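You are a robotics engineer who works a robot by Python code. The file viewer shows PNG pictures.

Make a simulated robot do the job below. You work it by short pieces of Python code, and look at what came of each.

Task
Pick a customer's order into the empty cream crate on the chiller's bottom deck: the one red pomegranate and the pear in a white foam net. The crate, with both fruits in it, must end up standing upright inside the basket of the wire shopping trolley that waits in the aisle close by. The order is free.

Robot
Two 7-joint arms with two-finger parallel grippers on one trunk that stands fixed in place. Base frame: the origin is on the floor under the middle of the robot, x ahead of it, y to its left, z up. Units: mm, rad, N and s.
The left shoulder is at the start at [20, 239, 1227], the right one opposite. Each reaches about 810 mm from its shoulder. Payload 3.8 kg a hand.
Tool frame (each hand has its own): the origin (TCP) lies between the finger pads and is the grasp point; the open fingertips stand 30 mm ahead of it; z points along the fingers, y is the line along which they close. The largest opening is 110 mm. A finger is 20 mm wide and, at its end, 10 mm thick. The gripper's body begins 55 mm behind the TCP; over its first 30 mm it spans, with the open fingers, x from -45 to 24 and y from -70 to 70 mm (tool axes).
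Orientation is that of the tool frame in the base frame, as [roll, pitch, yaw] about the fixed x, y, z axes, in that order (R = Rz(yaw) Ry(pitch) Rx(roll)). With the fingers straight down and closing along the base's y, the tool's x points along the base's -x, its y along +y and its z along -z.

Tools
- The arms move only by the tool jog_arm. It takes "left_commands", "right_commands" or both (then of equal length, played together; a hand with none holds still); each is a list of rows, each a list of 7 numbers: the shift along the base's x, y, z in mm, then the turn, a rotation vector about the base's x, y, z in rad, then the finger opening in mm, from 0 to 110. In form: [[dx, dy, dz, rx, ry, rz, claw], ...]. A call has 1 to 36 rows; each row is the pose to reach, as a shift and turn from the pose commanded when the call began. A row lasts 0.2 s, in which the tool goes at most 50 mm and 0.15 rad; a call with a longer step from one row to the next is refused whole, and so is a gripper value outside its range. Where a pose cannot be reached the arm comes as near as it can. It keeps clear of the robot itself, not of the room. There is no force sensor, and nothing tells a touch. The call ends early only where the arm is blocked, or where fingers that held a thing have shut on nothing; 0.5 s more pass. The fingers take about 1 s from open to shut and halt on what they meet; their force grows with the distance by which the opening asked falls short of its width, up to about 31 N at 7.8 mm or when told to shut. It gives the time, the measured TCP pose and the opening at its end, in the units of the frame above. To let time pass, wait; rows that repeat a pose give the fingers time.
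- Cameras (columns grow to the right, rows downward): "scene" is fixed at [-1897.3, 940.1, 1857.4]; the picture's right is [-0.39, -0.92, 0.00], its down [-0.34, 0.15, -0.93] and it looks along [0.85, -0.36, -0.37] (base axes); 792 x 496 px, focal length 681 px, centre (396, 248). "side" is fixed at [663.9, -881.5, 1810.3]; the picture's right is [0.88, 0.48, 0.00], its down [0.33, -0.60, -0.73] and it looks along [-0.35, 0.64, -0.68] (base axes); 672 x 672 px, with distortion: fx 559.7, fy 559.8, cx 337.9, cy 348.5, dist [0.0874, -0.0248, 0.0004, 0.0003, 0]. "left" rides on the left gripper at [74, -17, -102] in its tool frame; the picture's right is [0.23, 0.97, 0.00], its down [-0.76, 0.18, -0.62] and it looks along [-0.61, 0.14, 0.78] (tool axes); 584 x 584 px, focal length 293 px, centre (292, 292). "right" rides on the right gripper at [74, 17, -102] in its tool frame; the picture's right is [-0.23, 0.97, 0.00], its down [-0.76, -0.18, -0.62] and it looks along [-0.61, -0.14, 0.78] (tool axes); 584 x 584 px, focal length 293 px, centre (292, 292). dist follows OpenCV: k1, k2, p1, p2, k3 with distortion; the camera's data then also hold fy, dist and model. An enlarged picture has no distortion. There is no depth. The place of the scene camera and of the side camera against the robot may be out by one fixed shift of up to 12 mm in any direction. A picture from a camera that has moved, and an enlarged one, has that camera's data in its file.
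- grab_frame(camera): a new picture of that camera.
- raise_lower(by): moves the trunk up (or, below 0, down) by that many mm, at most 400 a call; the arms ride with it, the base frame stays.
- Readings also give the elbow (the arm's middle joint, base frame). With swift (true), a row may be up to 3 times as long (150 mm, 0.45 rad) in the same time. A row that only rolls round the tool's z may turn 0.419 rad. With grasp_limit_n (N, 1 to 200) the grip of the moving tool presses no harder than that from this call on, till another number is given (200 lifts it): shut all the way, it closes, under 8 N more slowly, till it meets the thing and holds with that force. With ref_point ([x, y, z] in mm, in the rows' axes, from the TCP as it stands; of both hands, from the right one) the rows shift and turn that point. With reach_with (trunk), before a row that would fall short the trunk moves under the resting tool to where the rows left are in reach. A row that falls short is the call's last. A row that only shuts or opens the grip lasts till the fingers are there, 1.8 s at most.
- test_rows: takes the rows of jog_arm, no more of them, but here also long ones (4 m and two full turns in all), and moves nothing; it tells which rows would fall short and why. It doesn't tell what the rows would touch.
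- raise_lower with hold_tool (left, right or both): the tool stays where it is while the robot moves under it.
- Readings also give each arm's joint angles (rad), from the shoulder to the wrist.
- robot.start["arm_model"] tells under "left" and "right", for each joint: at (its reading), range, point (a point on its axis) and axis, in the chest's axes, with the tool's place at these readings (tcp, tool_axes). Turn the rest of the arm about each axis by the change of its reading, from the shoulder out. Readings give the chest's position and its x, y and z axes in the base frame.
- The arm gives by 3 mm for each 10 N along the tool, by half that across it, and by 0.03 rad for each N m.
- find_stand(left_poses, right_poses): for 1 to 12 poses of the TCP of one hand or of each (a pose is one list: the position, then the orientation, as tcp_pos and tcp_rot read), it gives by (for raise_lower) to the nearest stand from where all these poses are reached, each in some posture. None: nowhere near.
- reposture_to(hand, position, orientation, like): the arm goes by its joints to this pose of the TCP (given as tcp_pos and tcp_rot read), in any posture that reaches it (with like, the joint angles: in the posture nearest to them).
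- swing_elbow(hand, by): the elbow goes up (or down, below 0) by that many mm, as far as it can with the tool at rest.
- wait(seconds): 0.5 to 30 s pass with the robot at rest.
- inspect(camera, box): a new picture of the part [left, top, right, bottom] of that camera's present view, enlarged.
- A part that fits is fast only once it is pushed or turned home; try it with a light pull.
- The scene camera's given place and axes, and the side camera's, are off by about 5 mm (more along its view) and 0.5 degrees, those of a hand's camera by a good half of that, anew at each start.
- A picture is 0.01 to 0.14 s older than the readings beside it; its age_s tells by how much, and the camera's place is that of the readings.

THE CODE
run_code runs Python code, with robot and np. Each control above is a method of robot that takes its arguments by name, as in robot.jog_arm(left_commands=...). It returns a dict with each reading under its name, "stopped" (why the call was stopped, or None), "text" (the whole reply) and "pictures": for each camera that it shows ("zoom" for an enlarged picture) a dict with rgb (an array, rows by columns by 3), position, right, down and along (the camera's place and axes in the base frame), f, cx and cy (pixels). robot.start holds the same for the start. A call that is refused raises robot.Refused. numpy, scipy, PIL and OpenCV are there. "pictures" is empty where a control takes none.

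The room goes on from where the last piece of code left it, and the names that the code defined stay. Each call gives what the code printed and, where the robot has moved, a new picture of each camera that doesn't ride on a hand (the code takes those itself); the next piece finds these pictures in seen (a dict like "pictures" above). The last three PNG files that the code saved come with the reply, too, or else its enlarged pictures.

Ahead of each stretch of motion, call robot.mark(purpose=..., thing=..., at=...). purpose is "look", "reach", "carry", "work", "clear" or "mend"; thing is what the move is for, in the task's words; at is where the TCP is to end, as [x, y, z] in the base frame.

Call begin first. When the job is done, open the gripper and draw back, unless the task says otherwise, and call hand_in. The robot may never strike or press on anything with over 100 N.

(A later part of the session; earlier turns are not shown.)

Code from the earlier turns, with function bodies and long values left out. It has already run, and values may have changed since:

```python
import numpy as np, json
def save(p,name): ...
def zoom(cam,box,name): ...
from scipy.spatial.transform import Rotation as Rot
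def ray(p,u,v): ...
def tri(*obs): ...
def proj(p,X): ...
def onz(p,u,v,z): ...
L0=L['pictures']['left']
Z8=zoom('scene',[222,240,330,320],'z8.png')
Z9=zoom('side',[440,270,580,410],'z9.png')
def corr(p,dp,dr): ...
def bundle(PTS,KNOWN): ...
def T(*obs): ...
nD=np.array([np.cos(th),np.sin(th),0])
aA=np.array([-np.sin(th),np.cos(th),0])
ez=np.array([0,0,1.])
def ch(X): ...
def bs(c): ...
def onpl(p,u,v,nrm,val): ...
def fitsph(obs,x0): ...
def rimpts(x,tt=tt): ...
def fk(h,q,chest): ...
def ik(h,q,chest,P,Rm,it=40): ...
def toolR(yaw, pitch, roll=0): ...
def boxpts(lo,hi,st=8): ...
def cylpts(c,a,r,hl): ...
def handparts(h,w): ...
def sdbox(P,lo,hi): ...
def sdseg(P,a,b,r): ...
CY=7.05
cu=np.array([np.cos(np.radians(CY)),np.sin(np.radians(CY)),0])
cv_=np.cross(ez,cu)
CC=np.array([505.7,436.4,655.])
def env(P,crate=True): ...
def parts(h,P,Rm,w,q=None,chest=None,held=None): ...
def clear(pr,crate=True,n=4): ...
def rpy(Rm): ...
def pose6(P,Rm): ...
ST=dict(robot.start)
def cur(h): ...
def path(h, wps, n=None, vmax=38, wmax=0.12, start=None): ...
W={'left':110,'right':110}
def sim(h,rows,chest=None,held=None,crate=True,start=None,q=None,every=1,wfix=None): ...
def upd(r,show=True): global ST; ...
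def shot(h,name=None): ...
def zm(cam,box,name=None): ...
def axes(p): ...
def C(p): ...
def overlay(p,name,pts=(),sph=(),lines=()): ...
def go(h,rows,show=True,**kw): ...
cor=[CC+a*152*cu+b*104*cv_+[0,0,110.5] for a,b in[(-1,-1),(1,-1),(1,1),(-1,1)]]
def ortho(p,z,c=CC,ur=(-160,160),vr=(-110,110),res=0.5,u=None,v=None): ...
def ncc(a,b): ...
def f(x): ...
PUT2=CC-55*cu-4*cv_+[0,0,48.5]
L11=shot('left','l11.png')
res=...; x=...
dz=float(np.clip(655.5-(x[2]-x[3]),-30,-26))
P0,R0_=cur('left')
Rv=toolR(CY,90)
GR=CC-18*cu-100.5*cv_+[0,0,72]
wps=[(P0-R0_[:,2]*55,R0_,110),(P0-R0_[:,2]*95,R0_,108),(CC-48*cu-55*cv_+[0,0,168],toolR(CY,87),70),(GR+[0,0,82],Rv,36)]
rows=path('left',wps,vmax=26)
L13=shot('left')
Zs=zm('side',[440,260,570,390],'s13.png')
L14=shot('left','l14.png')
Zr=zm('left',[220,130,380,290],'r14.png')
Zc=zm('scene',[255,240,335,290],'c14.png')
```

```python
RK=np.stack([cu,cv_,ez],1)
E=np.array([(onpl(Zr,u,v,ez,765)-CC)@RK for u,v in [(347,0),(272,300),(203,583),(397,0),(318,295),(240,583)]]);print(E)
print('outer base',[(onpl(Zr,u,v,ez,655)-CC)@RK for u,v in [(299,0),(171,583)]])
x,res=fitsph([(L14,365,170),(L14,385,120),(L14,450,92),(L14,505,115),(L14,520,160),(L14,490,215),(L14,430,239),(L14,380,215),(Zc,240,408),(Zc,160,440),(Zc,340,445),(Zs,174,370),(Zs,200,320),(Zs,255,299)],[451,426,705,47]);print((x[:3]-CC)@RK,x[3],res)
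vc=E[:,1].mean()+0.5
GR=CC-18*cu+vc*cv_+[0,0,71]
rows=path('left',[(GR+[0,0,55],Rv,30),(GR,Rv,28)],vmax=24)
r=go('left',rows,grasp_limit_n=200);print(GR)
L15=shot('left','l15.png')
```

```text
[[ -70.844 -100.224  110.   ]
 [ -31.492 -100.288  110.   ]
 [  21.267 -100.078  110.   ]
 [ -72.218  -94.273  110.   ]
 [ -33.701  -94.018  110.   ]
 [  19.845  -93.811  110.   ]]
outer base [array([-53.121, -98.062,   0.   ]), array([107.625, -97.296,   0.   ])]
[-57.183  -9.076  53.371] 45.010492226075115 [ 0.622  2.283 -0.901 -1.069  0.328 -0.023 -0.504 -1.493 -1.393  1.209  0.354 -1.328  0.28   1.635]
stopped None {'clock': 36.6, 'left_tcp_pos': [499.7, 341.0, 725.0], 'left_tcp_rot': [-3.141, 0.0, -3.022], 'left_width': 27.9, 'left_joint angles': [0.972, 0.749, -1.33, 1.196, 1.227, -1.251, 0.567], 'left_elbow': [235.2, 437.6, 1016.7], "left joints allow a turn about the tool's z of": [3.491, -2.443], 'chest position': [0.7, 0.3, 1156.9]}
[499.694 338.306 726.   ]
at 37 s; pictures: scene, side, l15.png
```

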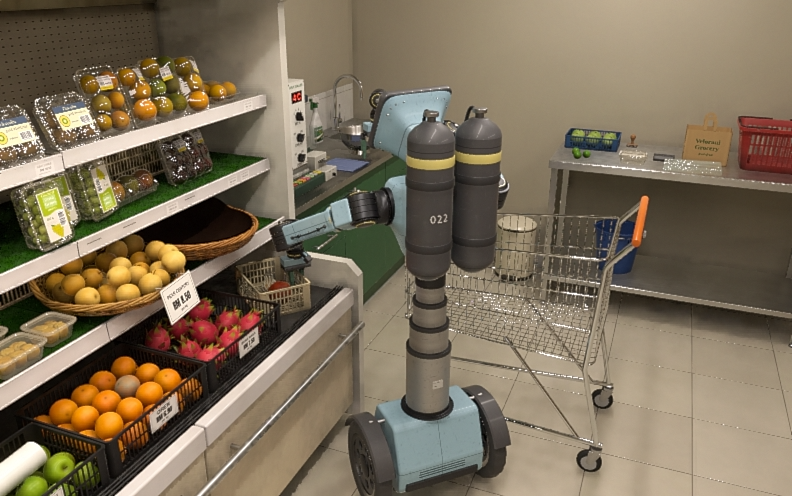

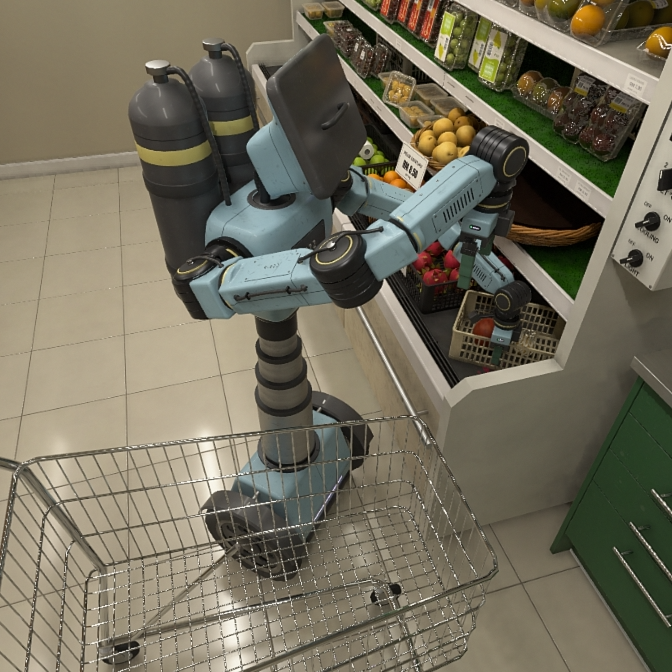

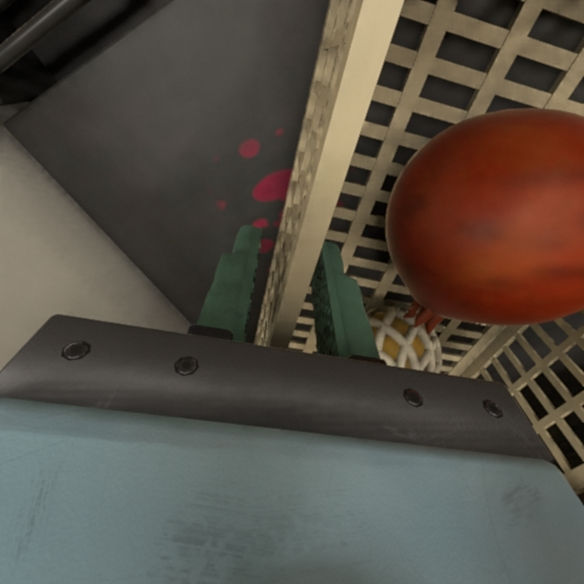

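```python
r=go('left',[[0,0,0,0,0,0,0]])
Pg,Rg_=cur('left')
L16=shot('left','l16.png')
Zc0=zm('scene',[210,235,342,318]);Zs0=zm('side',[440,260,570,390]);R16=shot('right')
print([(onpl(L15,u,v,ez,765)-Pg)@RK for u,v in [(362,0),(404,0),(272,340),(289,345)]])
robot.mark(purpose='carry',thing='cream crate with both fruits',at=[330,90,1000])
Rt=Rot.from_rotvec(cu*np.radians(3)).as_matrix()@Rg_
rows=path('left',[(Pg+[0,0,10]+2*aA,Rot.from_rotvec(cu*np.radians(2.5)).as_matrix()@Rg_,0),(Pg+[0,0,35]+12*aA-3*nD,Rt,0)],vmax=11)
r=go('left',rows)
L17=shot('left','l17.png')
Zs=zm('side',[440,260,570,390],'s17.png');Zc=zm('scene',[210,235,342,318],'c17.png')
```

```text
stopped None {'clock': 37.4, 'left_tcp_pos': [500.1, 339.9, 725.1], 'left_tcp_rot': [-3.141, 0.001, -3.019], 'left_width': 3.8, 'left_joint angles': [0.972, 0.747, -1.33, 1.196, 1.227, -1.251, 0.574], 'left_elbow': [237.5, 437.4, 1019.4], "left joints allow a turn about the tool's z of": [3.491, -2.443], 'chest position': [0.6, 0.2, 1156.9]}
[array([-86.011,  -6.064,  39.9  ]), array([-87.489,   0.343,  39.9  ]), array([-6.502, -5.54 , 39.9  ]), array([-5.396,  0.279, 39.9  ])]
stopped None {'clock': 39.2, 'left_tcp_pos': [488.7, 347.5, 760.5], 'left_tcp_rot': [3.092, -0.003, -3.016], 'left_width': 3.8, 'left_joint angles': [1.023, 0.824, -1.353, 1.346, 1.211, -1.335, 0.66], 'left_elbow': [225.2, 453.7, 1039.3], "left joints allow a turn about the tool's z of": [3.665, -2.443], 'chest position': [1.3, 1.0, 1156.5]}
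at 39 s; pictures: scene, side, l17.png, s17.png, c17.png
```

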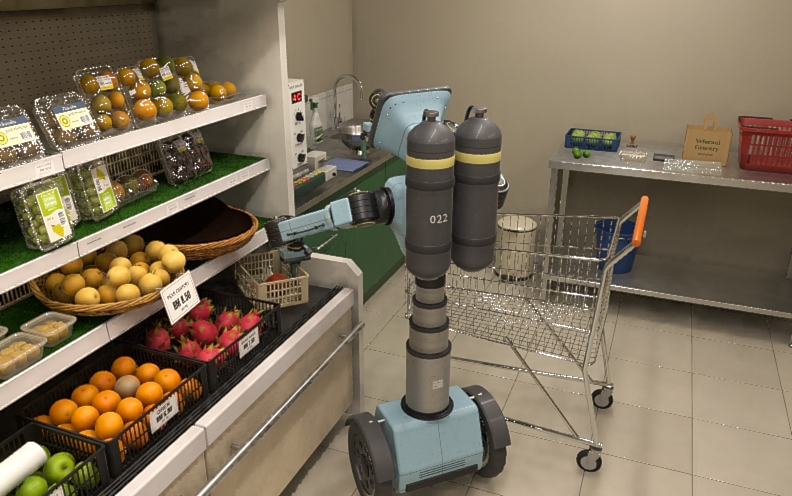

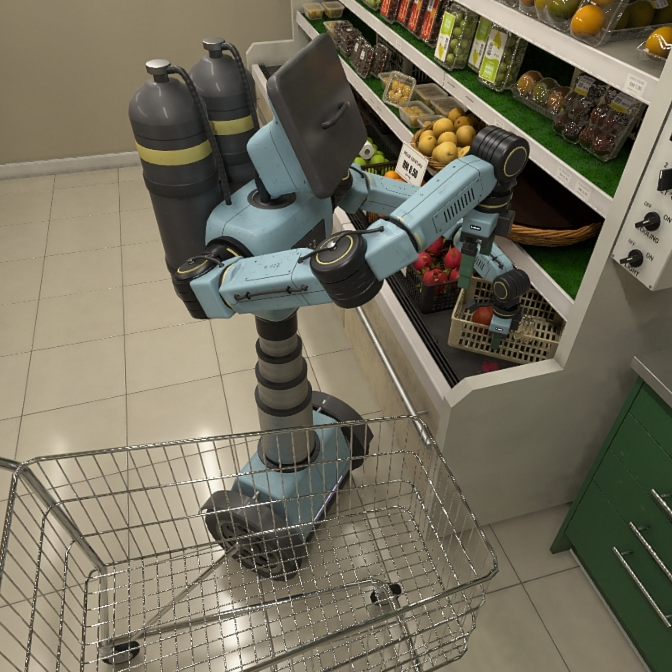

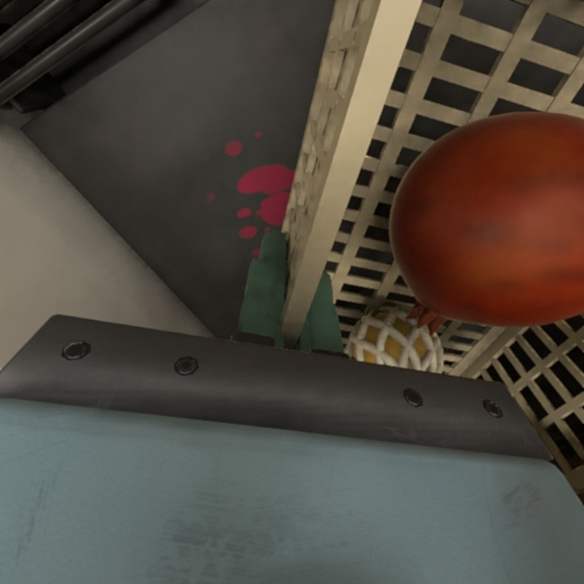

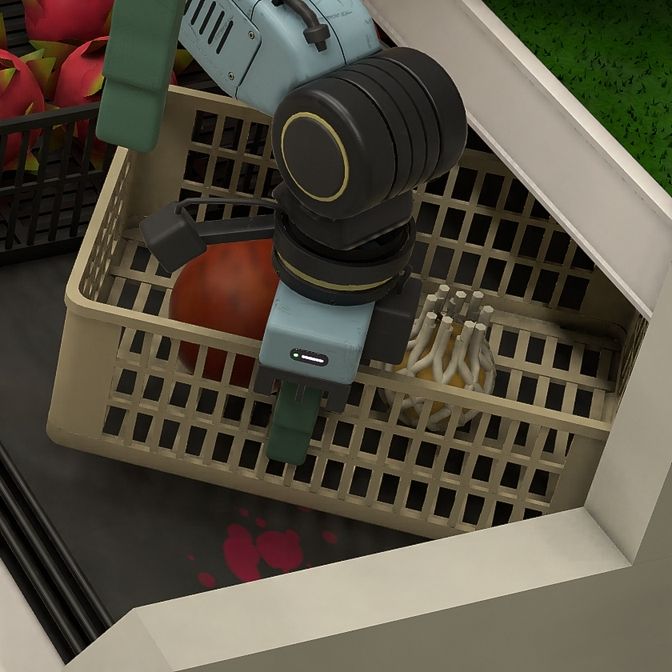

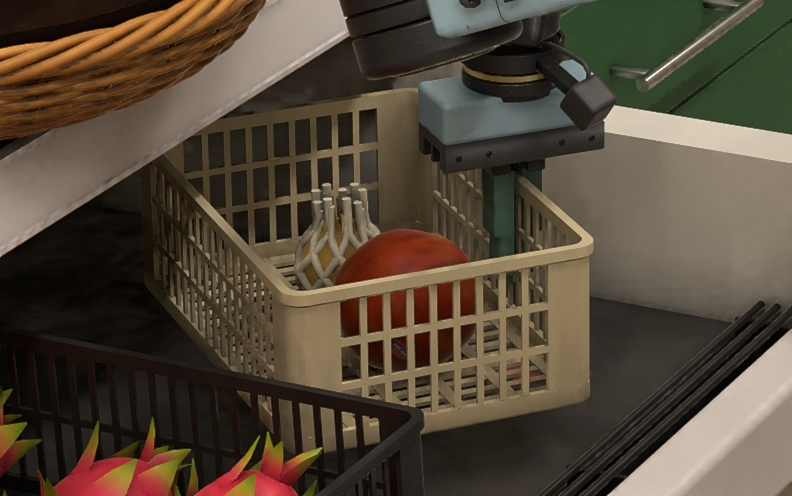

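```python
cratePts=boxpts([-134,-4,-73],[170,202,41],12)   # u,v,z from the left TCP
heldCr=(cratePts@RK.T)@Rg_
def Rleft(yaw,tilt=1.2):
    y=np.radians(yaw);return Rot.from_rotvec(np.array([np.cos(y),np.sin(y),0])*np.radians(tilt)).as_matrix()@toolR(yaw,90)
HY=-115.;hu=np.array([np.cos(np.radians(HY)),np.sin(np.radians(HY)),0]);hv=np.cross(ez,hu)
HL=np.array([318,70,985.]);HR=HL+198*hv
print(HR,ch(HL),ch(HR))
wl=[(bs([545,-92,782]),Rleft(7,2),0),(bs([420,-88,795]),Rleft(7),0),(bs([365,-88,880]),Rleft(-5),0),(bs([325,-115,950]),Rleft(-55),0),(HL,Rleft(HY),0)]
rowsL=path('left',wl,vmax=26,wmax=0.1);n=len(rowsL);print(n)
Rr=toolR(HY,90)
PR,RR=cur('right')
rowsR=path('right',[(np.array([490,-12,1195.]),toolR(-85,90),60),(HR+[0,0,100],Rr,36)],n=20)
rowsR=np.r_[np.tile([0,0,0,0,0,0,110],(n-20,1)),rowsR]
from scipy.spatial import cKDTree
def sim2(rowsL,rowsR,heldL=None,heldR=None,every=1):
    PL,RL=cur('left');PR,RR=cur('right');ql=np.array(ST['left_joint angles']);qr=np.array(ST['right_joint angles']);chest=np.array(ST['chest position'])
    for i,(a,b) in enumerate(zip(rowsL,rowsR)):
        Pl=PL+a[:3];Rl=Rot.from_rotvec(a[3:6]).as_matrix()@RL;Pr=PR+b[:3];Rr_=Rot.from_rotvec(b[3:6]).as_matrix()@RR
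        ql,el=ik('left',ql,chest,Pl,Rl);qr,er=ik('right',qr,chest,Pr,Rr_)
        if i%every and i<len(rowsL)-1: continue
        A=parts('left',Pl,Rl,max(a[6],6),ql,chest,heldL);B=parts('right',Pr,Rr_,max(b[6],6),qr,chest,heldR)
        mm=sorted((round(cKDTree(A[k]).query(B[j])[0].min()),k,j) for k in A for j in B)[:2]
        own=[]
        for X in(A,B):
            if 'held' in X:
                own+=[(round(cKDTree(X['held']).query(X[j])[0].min()),j) for j in('elbow','fore','upper')]
                own+=[(round(min(sdbox(X['held']-chest,[-120,-190,-230],[130,190,100]).min(),sdseg(X['held'],[0,0,0],[0,0,1000],85).min())),'trunk')]
        print(i,'E' if max(el,er)>1e-3 else '',ql[[1,3,5]].round(2),qr[[1,3,5,6]].round(2),clear(A,False,2),clear(B,False,2),mm,sorted(own)[:1])
    return ql,qr
ql,qr=sim2(rowsL,rowsR,heldCr)
print(ql,qr)
print(robot.test_rows(left_commands=rowsL.tolist(),right_commands=rowsR.tolist())['text'])
```

```text
[497.449 -13.678 985.   ] [ 275.272 -173.924  985.   ] [ 343.965 -359.626  985.   ]
34
0  [ 0.84  1.39 -1.35] [ 0.04  1.02  2.   -2.05] [(12, 'held', 'deck'), (19, 'held', 'black')] [(264, 'upper', 'trolley'), (290, 'fing', 'side')] [(301, 'wrist', 'fing'), (317, 'fore', 'fing')] [(105, 'fore')]
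1  [ 0.87  1.47 -1.36] [ 0.04  1.02  2.   -2.05] [(18, 'held', 'black'), (20, 'held', 'deck')] [(264, 'upper', 'trolley'), (290, 'fing', 'side')] [(290, 'wrist', 'fing'), (307, 'fore', 'fing')] [(105, 'fore')]
2  [ 0.9   1.59 -1.38] [ 0.04  1.02  2.   -2.05] [(16, 'held', 'black'), (24, 'held', 'side')] [(264, 'upper', 'trolley'), (290, 'fing', 'side')] [(274, 'wrist', 'fing'), (292, 'fore', 'fing')] [(104, 'fore')]
3  [ 0.92  1.69 -1.4 ] [ 0.04  1.02  2.   -2.05] [(15, 'held', 'black'), (27, 'held', 'side')] [(264, 'upper', 'trolley'), (290, 'fing', 'side')] [(263, 'wrist', 'fing'), (281, 'fore', 'fing')] [(104, 'fore')]
4  [ 0.93  1.78 -1.41] [ 0.04  1.02  2.   -2.05] [(15, 'held', 'black'), (28, 'held', 'side')] [(264, 'upper', 'trolley'), (290, 'fing', 'side')] [(256, 'wrist', 'fing'), (271, 'fore', 'fing')] [(104, 'fore')]
5  [ 0.93  1.86 -1.42] [ 0.04  1.02  2.   -2.05] [(14, 'held', 'black'), (29, 'held', 'side')] [(264, 'upper', 'trolley'), (290, 'fing', 'side')] [(251, 'wrist', 'fing'), (264, 'fore', 'fing')] [(104, 'fore')]
6  [ 0.93  1.93 -1.44] [ 0.04  1.02  2.   -2.05] [(22, 'held', 'black'), (29, 'held', 'side')] [(264, 'upper', 'trolley'), (290, 'fing', 'side')] [(248, 'wrist', 'fing'), (257, 'fore', 'fing')] [(104, 'fore')]
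7  [ 0.92  2.01 -1.46] [ 0.04  1.02  2.   -2.05] [(30, 'held', 'side'), (36, 'held', 'black')] [(264, 'upper', 'trolley'), (290, 'fing', 'side')] [(242, 'wrist', 'fing'), (250, 'fore', 'fing')] [(104, 'fore')]
8  [ 0.91  2.08 -1.51] [ 0.04  1.02  2.   -2.05] [(28, 'held', 'side'), (47, 'held', 'black')] [(264, 'upper', 'trolley'), (290, 'fing', 'side')] [(227, 'wrist', 'fing'), (239, 'fore', 'fing')] [(103, 'fore')]
9  [ 0.91  2.15 -1.56] [ 0.04  1.02  2.   -2.05] [(23, 'held', 'side'), (48, 'held', 's1')] [(264, 'upper', 'trolley'), (290, 'fing', 'side')] [(207, 'wrist', 'fing'), (225, 'fore', 'fing')] [(95, 'trunk')]
10  [ 0.91  2.2  -1.6 ] [ 0.04  1.02  2.   -2.05] [(17, 'held', 'side'), (54, 'held', 'black')] [(264, 'upper', 'trolley'), (290, 'fing', 'side')] [(188, 'wrist', 'fing'), (212, 'fore', 'fing')] [(76, 'trunk')]
11  [ 0.9   2.25 -1.65] [ 0.04  1.02  2.   -2.05] [(20, 'held', 'side'), (59, 'held', 'black')] [(264, 'upper', 'trolley'), (290, 'fing', 'side')] [(171, 'wrist', 'fing'), (200, 'fore', 'fing')] [(61, 'trunk')]
12  [ 0.88  2.29 -1.68] [ 0.04  1.02  2.   -2.05] [(36, 'held', 'side'), (62, 'elbow', 'basket')] [(264, 'upper', 'trolley'), (290, 'fing', 'side')] [(159, 'wrist', 'fing'), (190, 'fore', 'fing')] [(55, 'trunk')]
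13  [ 0.87  2.31 -1.71] [ 0.04  1.02  2.   -2.05] [(48, 'held', 'side'), (61, 'elbow', 'basket')] [(264, 'upper', 'trolley'), (290, 'fing', 'side')] [(151, 'wrist', 'fing'), (182, 'fore', 'fing')] [(56, 'trunk')]
14  [ 0.85  2.32 -1.72] [ 0.04  1.02  2.   -2.02] [(57, 'held', 'side'), (61, 'elbow', 'basket')] [(264, 'upper', 'trolley'), (289, 'fing', 'side')] [(147, 'wrist', 'fing'), (178, 'fore', 'fing')] [(52, 'elbow')]
15  [ 0.84  2.33 -1.73] [ 0.04  1.02  2.   -1.95] [(61, 'elbow', 'basket'), (65, 'held', 'side')] [(264, 'upper', 'trolley'), (287, 'fing', 'side')] [(146, 'wrist', 'fing'), (177, 'fore', 'fing')] [(46, 'elbow')]
16  [ 0.82  2.33 -1.74] [ 0.04  1.01  2.   -1.84] [(61, 'elbow', 'basket'), (72, 'held', 'side')] [(264, 'upper', 'trolley'), (285, 'fing', 'side')] [(150, 'wrist', 'fing'), (179, 'fore', 'fing')] [(43, 'elbow')]
17  [ 0.8   2.33 -1.75] [ 0.04  1.01  1.99 -1.74] [(62, 'elbow', 'basket'), (79, 'held', 'side')] [(264, 'upper', 'trolley'), (285, 'fing', 'side')] [(154, 'wrist', 'fing'), (182, 'fore', 'fing')] [(48, 'elbow')]
18  [ 0.79  2.33 -1.76] [ 0.05  1.01  1.99 -1.63] [(62, 'elbow', 'basket'), (84, 'held', 'side')] [(264, 'upper', 'trolley'), (287, 'fing', 'side')] [(159, 'wrist', 'fing'), (181, 'wrist', 'cam')] [(56, 'elbow')]
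19  [ 0.77  2.32 -1.76] [ 0.05  1.    1.98 -1.52] [(63, 'elbow', 'basket'), (90, 'held', 'side')] [(264, 'upper', 'trolley'), (290, 'fing', 'side')] [(163, 'wrist', 'fing'), (174, 'wrist', 'cam')] [(66, 'elbow')]
20  [ 0.75  2.32 -1.77] [ 0.05  1.    1.97 -1.41] [(65, 'elbow', 'basket'), (95, 'held', 'side')] [(264, 'upper', 'trolley'), (291, 'fing', 'side')] [(166, 'wrist', 'fing'), (167, 'wrist', 'cam')] [(67, 'fore')]
21  [ 0.73  2.32 -1.77] [ 0.06  1.    1.97 -1.3 ] [(66, 'elbow', 'basket'), (99, 'held', 'trolley')] [(264, 'upper', 'trolley'), (292, 'fing', 'side')] [(160, 'wrist', 'cam'), (161, 'wrist', 'fing')] [(68, 'fore')]
22  [ 0.71  2.31 -1.78] [ 0.06  1.01  1.96 -1.19] [(68, 'elbow', 'basket'), (92, 'held', 'trolley')] [(264, 'upper', 'trolley'), (295, 'cam', 'side')] [(152, 'wrist', 'fing'), (156, 'wrist', 'cam')] [(69, 'fore')]
23  [ 0.69  2.31 -1.78] [ 0.06  1.01  1.95 -1.08] [(71, 'elbow', 'basket'), (87, 'held', 'trolley')] [(263, 'upper', 'trolley'), (284, 'cam', 'side')] [(143, 'wrist', 'fing'), (152, 'wrist', 'cam')] [(70, 'fore')]
24  [ 0.67  2.3  -1.79] [ 0.07  1.01  1.94 -0.97] [(75, 'elbow', 'basket'), (80, 'held', 'trolley')] [(263, 'upper', 'trolley'), (274, 'cam', 'side')] [(134, 'wrist', 'fing'), (150, 'wrist', 'body')] [(70, 'fore')]
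25  [ 0.64  2.29 -1.79] [ 0.07  1.02  1.93 -0.85] [(71, 'held', 'trolley'), (79, 'elbow', 'basket')] [(262, 'upper', 'trolley'), (265, 'cam', 'side')] [(127, 'wrist', 'fing'), (139, 'wrist', 'body')] [(70, 'fore')]
26  [ 0.62  2.28 -1.79] [ 0.08  1.03  1.92 -0.74] [(61, 'held', 'trolley'), (82, 'elbow', 'basket')] [(258, 'cam', 'side'), (261, 'upper', 'trolley')] [(120, 'wrist', 'fing'), (130, 'wrist', 'body')] [(70, 'fore')]
27  [ 0.59  2.26 -1.79] [ 0.08  1.04  1.91 -0.63] [(52, 'held', 'trolley'), (87, 'elbow', 'basket')] [(252, 'cam', 'side'), (259, 'cam', 'panel')] [(115, 'wrist', 'fing'), (122, 'wrist', 'body')] [(70, 'fore')]
28  [ 0.57  2.25 -1.79] [ 0.09  1.06  1.88 -0.5 ] [(47, 'held', 'trolley'), (91, 'elbow', 'basket')] [(248, 'cam', 'side'), (253, 'cam', 'panel')] [(111, 'wrist', 'fing'), (114, 'wrist', 'body')] [(70, 'fore')]
29  [ 0.54  2.23 -1.8 ] [ 0.12  1.12  1.84 -0.37] [(47, 'held', 'trolley'), (96, 'elbow', 'basket')] [(246, 'cam', 'side'), (249, 'cam', 'panel')] [(104, 'held', 'fing'), (107, 'wrist', 'body')] [(71, 'fore')]
30  [ 0.52  2.21 -1.79] [ 0.14  1.17  1.79 -0.24] [(47, 'held', 'trolley'), (102, 'elbow', 'basket')] [(245, 'cam', 'panel'), (246, 'cam', 'side')] [(73, 'held', 'fing'), (105, 'wrist', 'body')] [(72, 'fore')]
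31  [ 0.5   2.2  -1.79] [ 0.15  1.21  1.75 -0.14] [(46, 'held', 'trolley'), (106, 'elbow', 'basket')] [(234, 'fing', 'trolley'), (243, 'cam', 'panel')] [(49, 'held', 'fing'), (104, 'wrist', 'body')] [(75, 'fore')]
32  [ 0.49  2.19 -1.79] [ 0.16  1.23  1.72 -0.07] [(46, 'held', 'trolley'), (109, 'elbow', 'basket')] [(221, 'fing', 'trolley'), (242, 'cam', 'panel')] [(33, 'held', 'fing'), (102, 'wrist', 'body')] [(77, 'fore')]
33  [ 0.48  2.19 -1.79] [ 0.16  1.24  1.71 -0.04] [(46, 'held', 'trolley'), (110, 'elbow', 'basket')] [(214, 'fing', 'trolley'), (242, 'cam', 'panel')] [(25, 'held', 'fing'), (100, 'wrist', 'body')] [(78, 'fore')]
[ 1.385  0.48  -1.319  2.186  1.509 -1.793 -0.331] [ 1.79   0.163 -1.531  1.238 -1.39   1.712 -0.043]
every row is in reach
at 39 s; pictures: scene, side
```

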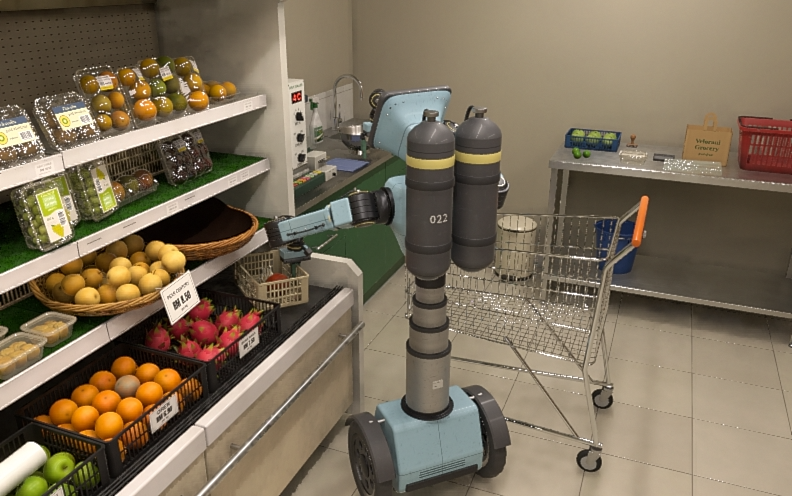

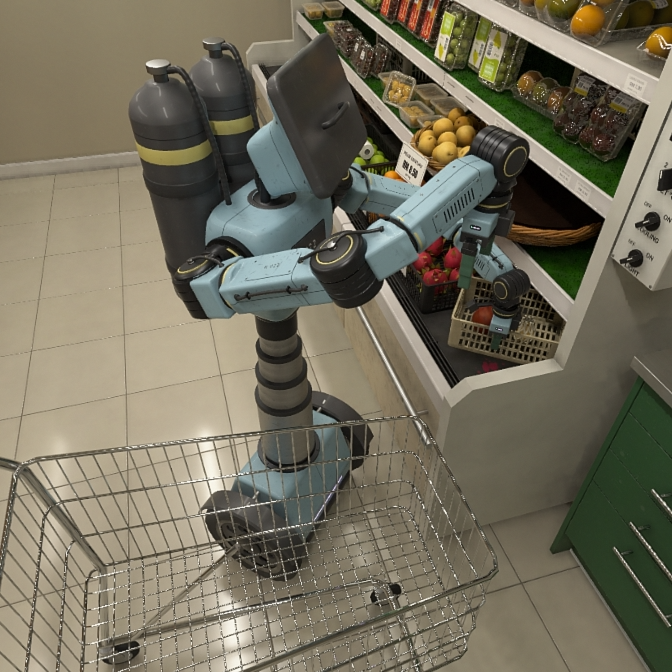

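```python
bl=[ch(onpl(L0,u,v,ez,773)) for u,v in [(336,95),(360,152),(381,202)]]+[ch(onpl(Z9,u,v,ez,773)) for u,v in [(0,80),(350,8)]]+[ch(onpl(Z8,u,v,ez,773)) for u,v in [(10,315),(400,391)]]
print(np.array(bl))
wl=[(bs([545,-97,784]),Rleft(7,2),0),(bs([430,-92,800]),Rleft(7),0),(bs([368,-82,882]),Rleft(-2),0),(bs([328,-112,950]),Rleft(-55),0),(HL,Rleft(HY),0)]
rowsL=path('left',wl,vmax=26,wmax=0.1,n=36);n=len(rowsL)
rowsR=path('right',[(np.array([490,-12,1195.]),toolR(-85,90),60),(HR+[0,0,100],Rr,36)],n=20)
rowsR=np.r_[np.tile([0,0,0,0,0,0,110],(n-20,1)),rowsR]
ql,qr=sim2(rowsL,rowsR,heldCr,every=3)
def go2(rowsL,rowsR,**kw):
    t=robot.test_rows(left_commands=np.array(rowsL,float).tolist(),right_commands=np.array(rowsR,float).tolist())['text']
    if 'every row is in reach' not in t:
        print('NOT MOVED',t);return None
    r=upd(robot.jog_arm(left_commands=np.array(rowsL,float).tolist(),right_commands=np.array(rowsR,float).tolist(),**kw));W['left']=rowsL[-1][6];W['right']=rowsR[-1][6]
    return r
if min(b[1] for b in bl)>158:
    r=go2(rowsL,rowsR)
    L18=shot('left','l18.png');R18=shot('right','r18.png')
    Zs=zm('side',[330,170,560,400],'s18.png')
```

```text
[[494.43  169.684 773.   ]
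 [599.749 168.673 773.   ]
 [713.565 167.485 773.   ]
 [528.241 157.881 773.   ]
 [781.43  166.043 773.   ]
 [772.381 177.698 773.   ]
 [507.944 175.472 773.   ]]
0  [ 0.84  1.39 -1.35] [ 0.04  1.02  2.   -2.05] [(12, 'held', 'deck'), (19, 'held', 'side')] [(264, 'upper', 'trolley'), (290, 'fing', 'side')] [(300, 'wrist', 'fing'), (317, 'fore', 'fing')] [(105, 'fore')]
3  [ 0.9   1.66 -1.4 ] [ 0.04  1.02  2.   -2.05] [(21, 'held', 'black'), (21, 'held', 'side')] [(264, 'upper', 'trolley'), (290, 'fing', 'side')] [(260, 'wrist', 'fing'), (278, 'fore', 'fing')] [(104, 'fore')]
6  [ 0.92  1.9  -1.45] [ 0.04  1.02  2.   -2.05] [(21, 'held', 'black'), (24, 'held', 'side')] [(264, 'upper', 'trolley'), (290, 'fing', 'side')] [(242, 'wrist', 'fing'), (253, 'fore', 'fing')] [(104, 'fore')]
9  [ 0.92  2.13 -1.55] [ 0.04  1.02  2.   -2.05] [(26, 'held', 'side'), (40, 'held', 's1')] [(264, 'upper', 'trolley'), (290, 'fing', 'side')] [(210, 'wrist', 'fing'), (227, 'fore', 'fing')] [(100, 'trunk')]
12  [ 0.91  2.3  -1.68] [ 0.04  1.02  2.   -2.05] [(36, 'held', 'side'), (62, 'elbow', 'basket')] [(264, 'upper', 'trolley'), (290, 'fing', 'side')] [(166, 'wrist', 'fing'), (197, 'fore', 'fing')] [(53, 'trunk')]
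15  [ 0.86  2.34 -1.73] [ 0.04  1.02  2.   -2.05] [(61, 'elbow', 'basket'), (62, 'held', 'side')] [(264, 'upper', 'trolley'), (290, 'fing', 'side')] [(145, 'wrist', 'fing'), (178, 'fore', 'fing')] [(50, 'elbow')]
18  [ 0.82  2.34 -1.75] [ 0.04  1.01  2.   -1.84] [(61, 'elbow', 'basket'), (79, 'held', 'side')] [(264, 'upper', 'trolley'), (285, 'fing', 'side')] [(148, 'wrist', 'fing'), (178, 'fore', 'fing')] [(47, 'elbow')]
21  [ 0.77  2.33 -1.76] [ 0.05  1.    1.98 -1.52] [(63, 'elbow', 'basket'), (93, 'held', 'side')] [(264, 'upper', 'trolley'), (290, 'fing', 'side')] [(163, 'wrist', 'fing'), (172, 'wrist', 'cam')] [(67, 'fore')]
24  [ 0.71  2.31 -1.78] [ 0.06  1.01  1.96 -1.19] [(68, 'elbow', 'basket'), (93, 'held', 'trolley')] [(264, 'upper', 'trolley'), (295, 'cam', 'side')] [(153, 'wrist', 'fing'), (154, 'wrist', 'cam')] [(69, 'fore')]
27  [ 0.64  2.29 -1.79] [ 0.07  1.02  1.93 -0.85] [(70, 'held', 'trolley'), (78, 'elbow', 'basket')] [(262, 'upper', 'trolley'), (265, 'cam', 'side')] [(127, 'wrist', 'fing'), (139, 'wrist', 'body')] [(70, 'fore')]
30  [ 0.57  2.25 -1.79] [ 0.09  1.06  1.88 -0.5 ] [(47, 'held', 'trolley'), (91, 'elbow', 'basket')] [(248, 'cam', 'side'), (253, 'cam', 'panel')] [(111, 'wrist', 'fing'), (114, 'wrist', 'body')] [(70, 'fore')]
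33  [ 0.5   2.2  -1.79] [ 0.15  1.21  1.75 -0.14] [(46, 'held', 'trolley'), (106, 'elbow', 'basket')] [(234, 'fing', 'trolley'), (243, 'cam', 'panel')] [(49, 'held', 'fing'), (104, 'wrist', 'body')] [(75, 'fore')]
35  [ 0.48  2.19 -1.79] [ 0.16  1.24  1.71 -0.04] [(46, 'held', 'trolley'), (110, 'elbow', 'basket')] [(214, 'fing', 'trolley'), (242, 'cam', 'panel')] [(25, 'held', 'fing'), (100, 'wrist', 'body')] [(78, 'fore')]
at 39 s; pictures: none, as the robot has not moved
```

```python
robot.mark(purpose='carry',thing='cream crate with both fruits',at=HL.tolist())
r=go2(rowsL,rowsR)
L18=shot('left','l18.png');R18=shot('right','r18.png')
Zs=zm('side',[330,170,560,400],'s18.png')
```

```text
clock: 47.5
left_tcp_pos: [316.6, 70.3, 986.4]
left_tcp_rot: [3.118, -0.001, 1.134]
left_width: 3.8
left_joint angles: [1.452, 0.499, -1.395, 2.187, 1.531, -1.719, -0.333]
left_elbow: [313.0, 366.4, 1130.8]
right_tcp_pos: [496.7, -13.7, 1085.1]
right_tcp_rot: [3.14, -0.001, 1.134]
right_width: 37.1
right_joint angles: [2.019, 0.129, -1.918, 1.243, -1.058, 1.47, -0.126]
right_elbow: [314.9, -254.0, 1291.0]
left joints allow a turn about the tool's z of: [2.618, -3.316]
right joints allow a turn about the tool's z of: [3.491, -2.967]
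trunk travel left (down, up): [-254.0, 316.0]
chest position: [0.7, 0.4, 1158.6]
chest axes: [[1.0, 0.0, -0.0005], [0.0, 1.0, 0.0], [0.0005, 0.0, 1.0]]
at 48 s; pictures: scene, side, l18.png, r18.png, s18.png
```

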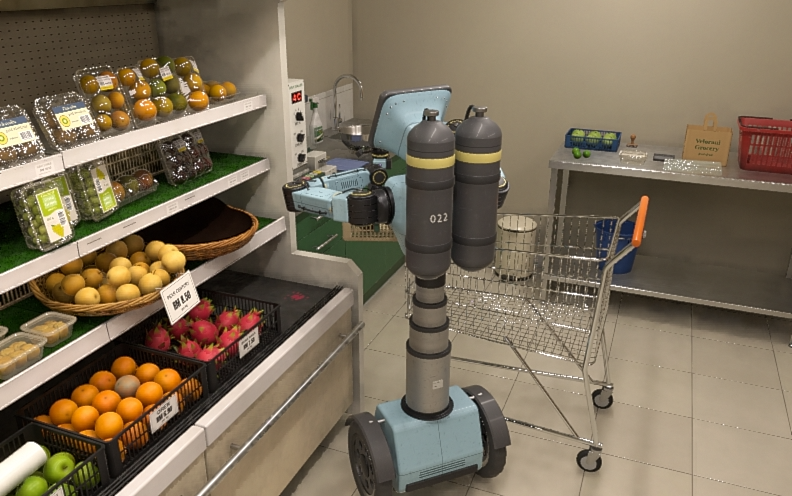

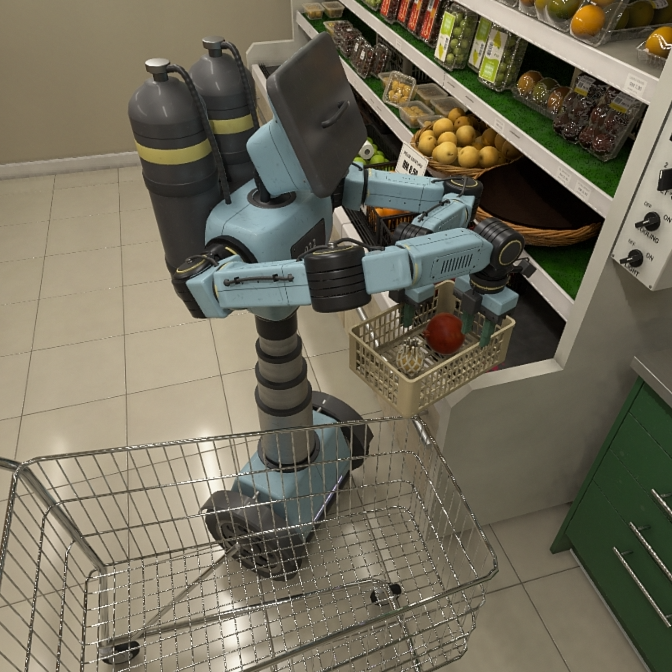

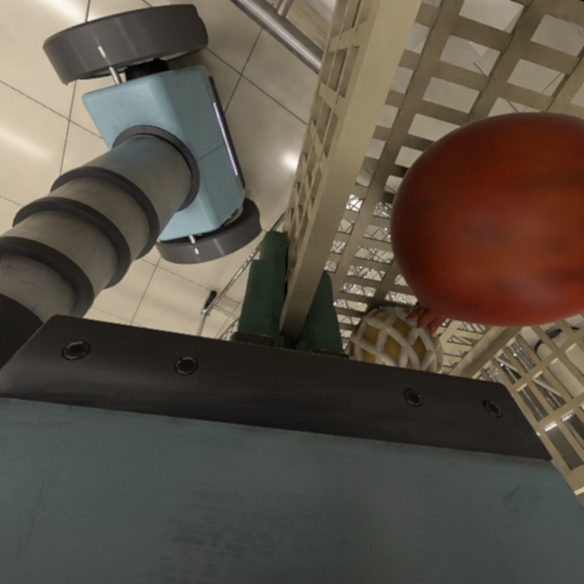

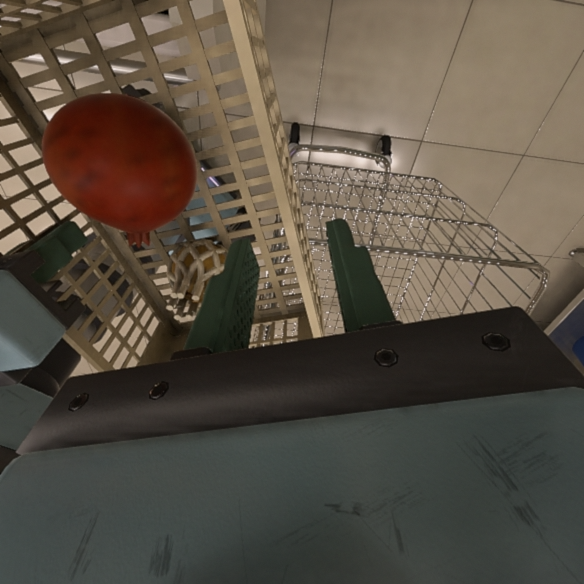

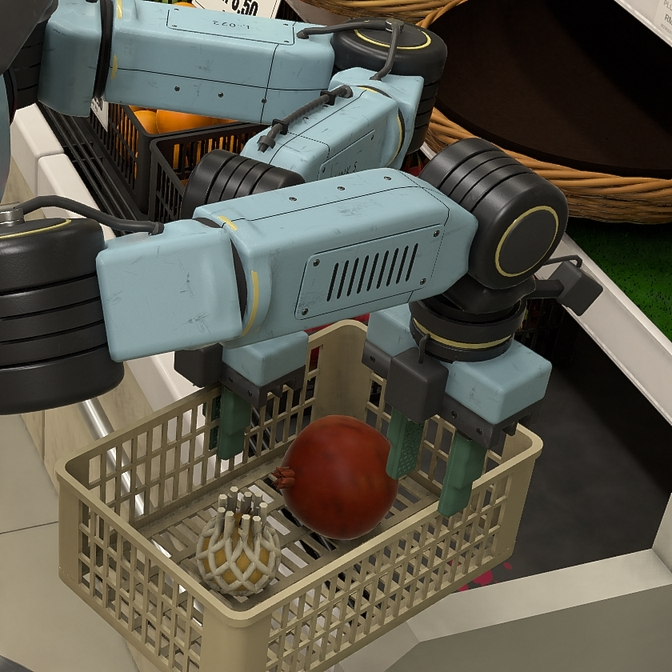

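```python
Zr=zm('right',[170,60,400,340],'r19.png')
Zs=zm('side',[395,300,525,430],'s19.png')
Zc=zm('scene',[325,195,425,258],'c19.png')
```

```text
at 48 s; pictures: r19.png, s19.png, c19.png
```

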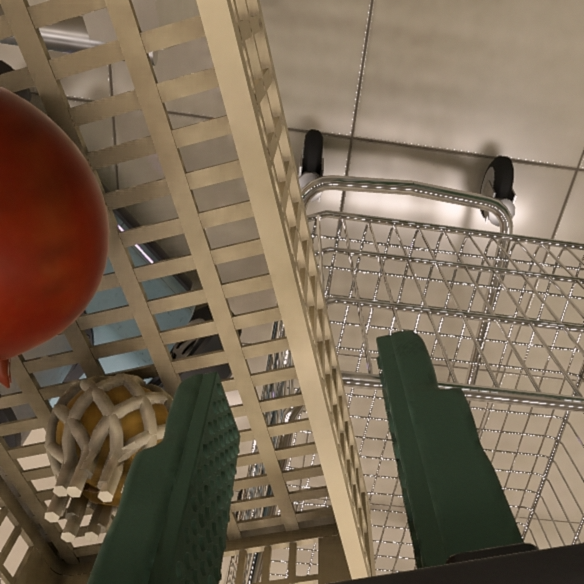

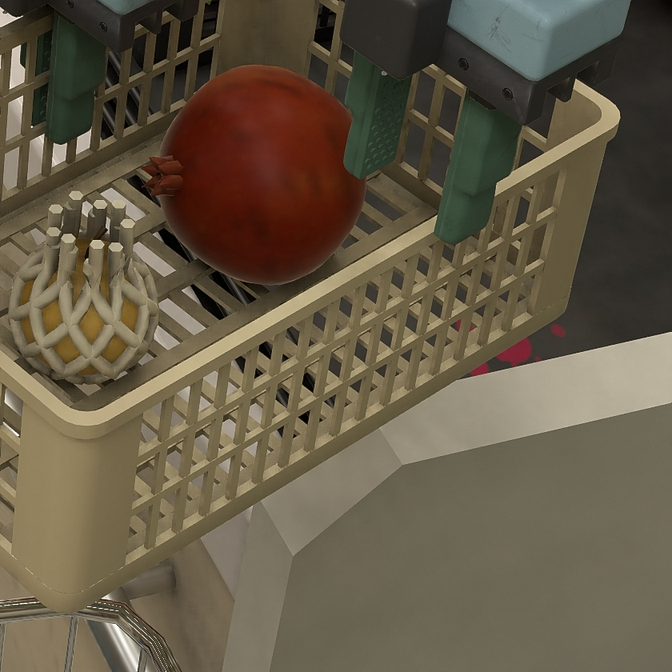

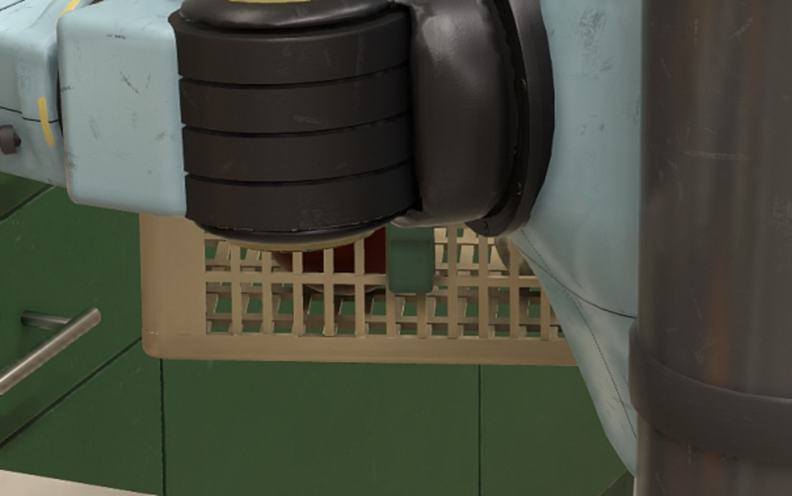

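```python
def lineplane(p,a,b):
    o,d1=ray(C(p),*a);_,d2=ray(C(p),*b);nn=np.cross(d1,d2);nn/=np.linalg.norm(nn);return nn,nn@o
PR,RR=cur('right');HK=np.stack([hu,hv,ez],1)
nn,val=lineplane(Zr,(196,0),(351,578))
Ein=np.array([(onpl(Zs,u,v,nn,val)-PR)@HK for u,v in[(115,401),(300,293),(420,224),(590,125)]]);print(Ein)
nn,val=lineplane(Zr,(226,0),(368,577))
Eout=np.array([(onpl(Zs,u,v,nn,val)-PR)@HK for u,v in[(115,419),(300,309),(420,239),(600,135)]]);print(Eout)
print('finger check',proj(C(Zs),PR+RR@[0,28.5,30]),proj(C(Zs),PR+RR@[0,-18.5,30]),'in hand cam',(onpl(Zr,217,371,ez,PR[2]-30)-PR)@HK,(onpl(Zr,376,338,ez,PR[2]-30)-PR)@HK)
# the right arm's way on
heldR=(boxpts([-134,-202,-73],[170,4,41],12)@HK.T)@Rr
TY=-135.3
TP=bs([-70,-628,580])
wr=[(bs([250,-500,1000]),toolR(-124,90),0),(bs([60,-625,1000]),toolR(TY,90),0),(bs([-50,-628,900]),toolR(TY,90),0),(TP+[0,0,60],toolR(TY,90),0),(TP,toolR(TY,90),0)]
rows=path('right',wr,start=(HR,Rr,0),vmax=30)
q,e=ik('right',ST['right_joint angles'],np.array(ST['chest position']),HR,Rr)
q=sim('right',rows,held=heldR,crate=False,start=(HR,Rr),q=q,wfix=6,every=2)
full=np.r_[[np.r_[HR-PR,0,0,0,30]],rows+np.r_[HR-PR,0,0,0,0]];print(len(full))
print(robot.test_rows(right_commands=full[::-2][::-1].tolist())['text'])
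```

```text
[[ 151.639   -3.808  -55.092]
 [  56.228   -3.241  -53.566]
 [  -9.875   -2.962  -53.333]
 [-109.029   -2.404  -51.974]]
[[ 157.279    2.484  -55.96 ]
 [  62.22     2.819  -53.979]
 [  -3.652    2.951  -53.597]
 [-109.335    3.086  -53.744]]
finger check [[473.388 233.936]] [[383.272 168.816]] in hand cam [ -9.536 -18.025 -30.   ] [ -9.293  20.359 -30.   ]
0 [ 340. -368.  986.] [ 1.88  0.15 -2.01  1.32 -1.16  1.29 -0.08]  [ 332. -259. 1246.] [(44, 'held', 'trolley'), (129, 'fing', 'trolley'), (132, 'held', 'side')]
2 [ 318. -410.  992.] [ 1.9   0.25 -2.03  1.34 -1.16  1.3  -0.12]  [ 327. -291. 1249.] [(47, 'held', 'trolley'), (120, 'fing', 'trolley'), (138, 'held', 'side')]
4 [ 286. -458.  998.] [ 1.92  0.37 -2.05  1.37 -1.17  1.31 -0.16]  [ 317. -329. 1252.] [(49, 'held', 'trolley'), (111, 'fing', 'trolley'), (144, 'held', 'side')]
6 [ 248. -502. 1000.] [ 1.94  0.49 -2.08  1.4  -1.18  1.32 -0.2 ]  [ 303. -367. 1252.] [(48, 'held', 'trolley'), (107, 'fing', 'trolley'), (152, 'held', 'side')]
8 [ 207. -541. 1000.] [ 1.96  0.61 -2.11  1.43 -1.2   1.33 -0.23]  [ 284. -402. 1251.] [(46, 'held', 'trolley'), (108, 'fing', 'trolley'), (171, 'held', 'side')]
10 [ 162. -578. 1000.] [ 1.99  0.73 -2.14  1.44 -1.22  1.34 -0.27]  [ 262. -435. 1247.] [(55, 'held', 'trolley'), (123, 'fing', 'trolley'), (197, 'body', 'trolley')]
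12 [ 113. -609. 1000.] [ 2.02  0.85 -2.17  1.46 -1.25  1.36 -0.32]  [ 236. -465. 1243.] [(64, 'held', 'trolley'), (147, 'fing', 'trolley'), (197, 'body', 'trolley')]
14 [  59. -625. 1000.] [ 2.07  0.99 -2.21  1.52 -1.29  1.39 -0.36]  [ 201. -496. 1237.] [(76, 'held', 'trolley'), (135, 'fing', 'trolley'), (188, 'body', 'trolley')]
16 [   7. -627.  976.] [ 2.1   1.15 -2.25  1.62 -1.37  1.37 -0.4 ]  [ 163. -523. 1220.] [(66, 'held', 'trolley'), (119, 'fing', 'trolley'), (164, 'body', 'trolley')]
18 [ -33. -628.  935.] [ 2.07  1.26 -2.3   1.67 -1.44  1.31 -0.44]  [ 136. -538. 1199.] [(59, 'held', 'trolley'), (103, 'fing', 'trolley'), (126, 'body', 'trolley')]
20 [ -53. -628.  882.] [ 1.97  1.28 -2.34  1.66 -1.49  1.18 -0.47]  [ 132. -541. 1183.] [(60, 'held', 'trolley'), (87, 'body', 'trolley'), (95, 'fing', 'trolley')]
22 [ -61. -628.  825.] [ 1.83  1.23 -2.38  1.59 -1.48  1.01 -0.48]  [ 148. -536. 1170.] [(61, 'held', 'trolley'), (67, 'body', 'trolley'), (86, 'cam', 'trolley')]
24 [ -66. -628.  767.] [ 1.67  1.16 -2.39  1.49 -1.45  0.85 -0.51]  [ 170. -525. 1152.] [(62, 'held', 'trolley'), (68, 'body', 'trolley'), (71, 'cam', 'trolley')]
26 [ -69. -628.  710.] [ 1.49  1.06 -2.38  1.35 -1.37  0.71 -0.56]  [ 194. -509. 1123.] [(56, 'wrist', 'trolley'), (62, 'held', 'trolley'), (68, 'body', 'trolley')]
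28 [ -70. -628.  652.] [ 1.28  0.95 -2.32  1.16 -1.25  0.61 -0.67]  [ 212. -488. 1081.] [(55, 'wrist', 'trolley'), (62, 'held', 'trolley'), (68, 'body', 'trolley')]
30 [ -70. -628.  602.] [ 1.08  0.83 -2.22  0.92 -1.12  0.58 -0.82]  [ 219. -461. 1033.] [(56, 'wrist', 'trolley'), (62, 'held', 'trolley'), (68, 'body', 'trolley')]
32 [ -70. -628.  580.] [ 0.99  0.77 -2.16  0.78 -1.05  0.59 -0.92]  [ 219. -446. 1009.] [(55, 'wrist', 'trolley'), (62, 'held', 'trolley'), (68, 'body', 'trolley')]
34
every row is in reach
at 48 s; pictures: scene, side
```

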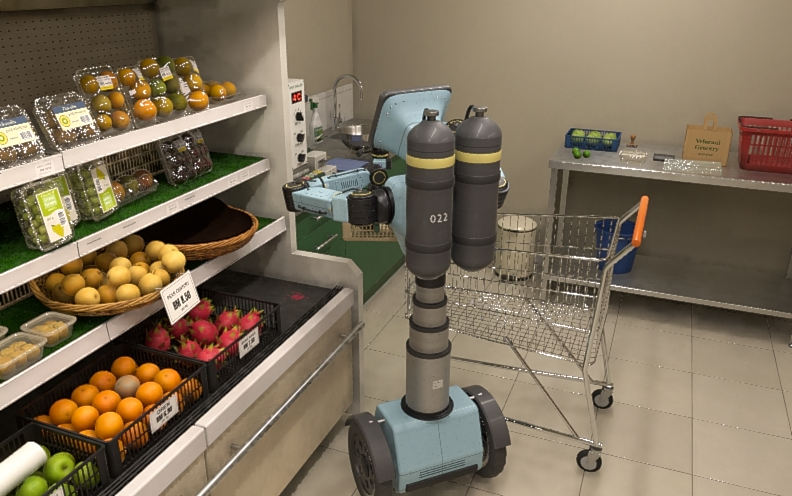

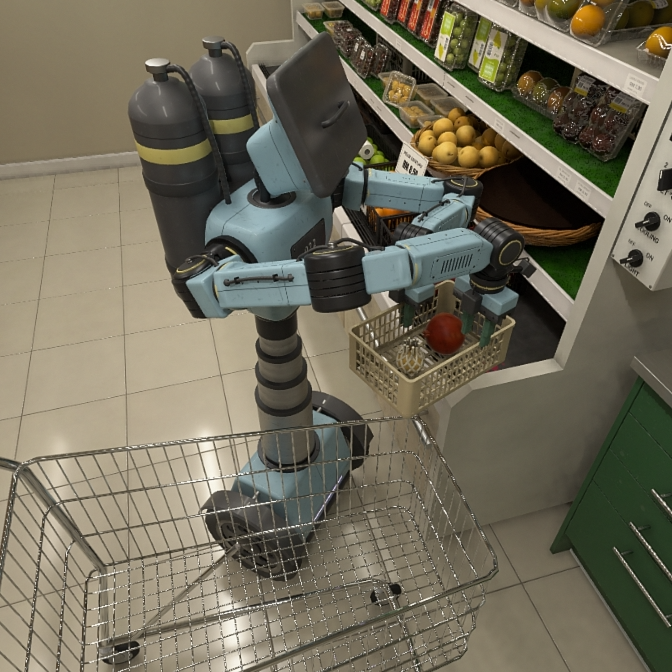

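```python
HR=PR-1.0*hv+[0,0,-95]
robot.mark(purpose='reach',thing='cream crate with both fruits',at=HR.tolist())
rows=path('right',[(HR,Rot.from_rotvec(hu*np.radians(0.5)).as_matrix()@RR,28)],vmax=24)
r=go('right',rows)
R19=shot('right','r19.png')
if r['stopped'] is None:
    r=upd(robot.jog_arm(right_commands=[[0,0,0,0,0,0,0]]));W['right']=0
R20=shot('right','r20.png')
Zs=zm('side',[335,250,535,450],'s20.png')
```

```text
stopped None {'clock': 49.4, 'right_tcp_pos': [496.5, -12.6, 990.0], 'right_tcp_rot': [3.134, 0.004, 1.136], 'right_width': 28.1, 'right_joint angles': [1.881, 0.127, -1.99, 1.318, -1.169, 1.307, -0.066], 'right_elbow': [326.5, -254.0, 1245.9], "right joints allow a turn about the tool's z of": [3.316, -2.967], 'chest position': [0.6, 0.4, 1158.6]}
clock: 50.0
left_tcp_pos: [316.9, 70.0, 986.9]
left_tcp_rot: [3.123, -0.001, 1.135]
left_width: 3.8
left_joint angles: [1.452, 0.497, -1.395, 2.182, 1.536, -1.721, -0.335]
left_elbow: [314.6, 369.3, 1128.1]
right_tcp_pos: [496.5, -12.6, 988.4]
right_tcp_rot: [3.126, 0.003, 1.136]
right_width: 3.8
right_joint angles: [1.885, 0.126, -1.993, 1.323, -1.178, 1.302, -0.056]
right_elbow: [331.6, -251.9, 1245.8]
right joints allow a turn about the tool's z of: [3.316, -2.967]
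trunk travel left (down, up): [-254.0, 316.0]
chest position: [0.7, 0.4, 1158.6]
chest axes: [[1.0, 0.0, -0.0005], [0.0, 1.0, 0.0], [0.0005, 0.0, 1.0]]
at 50 s; pictures: scene, side, r19.png, r20.png, s20.png
```

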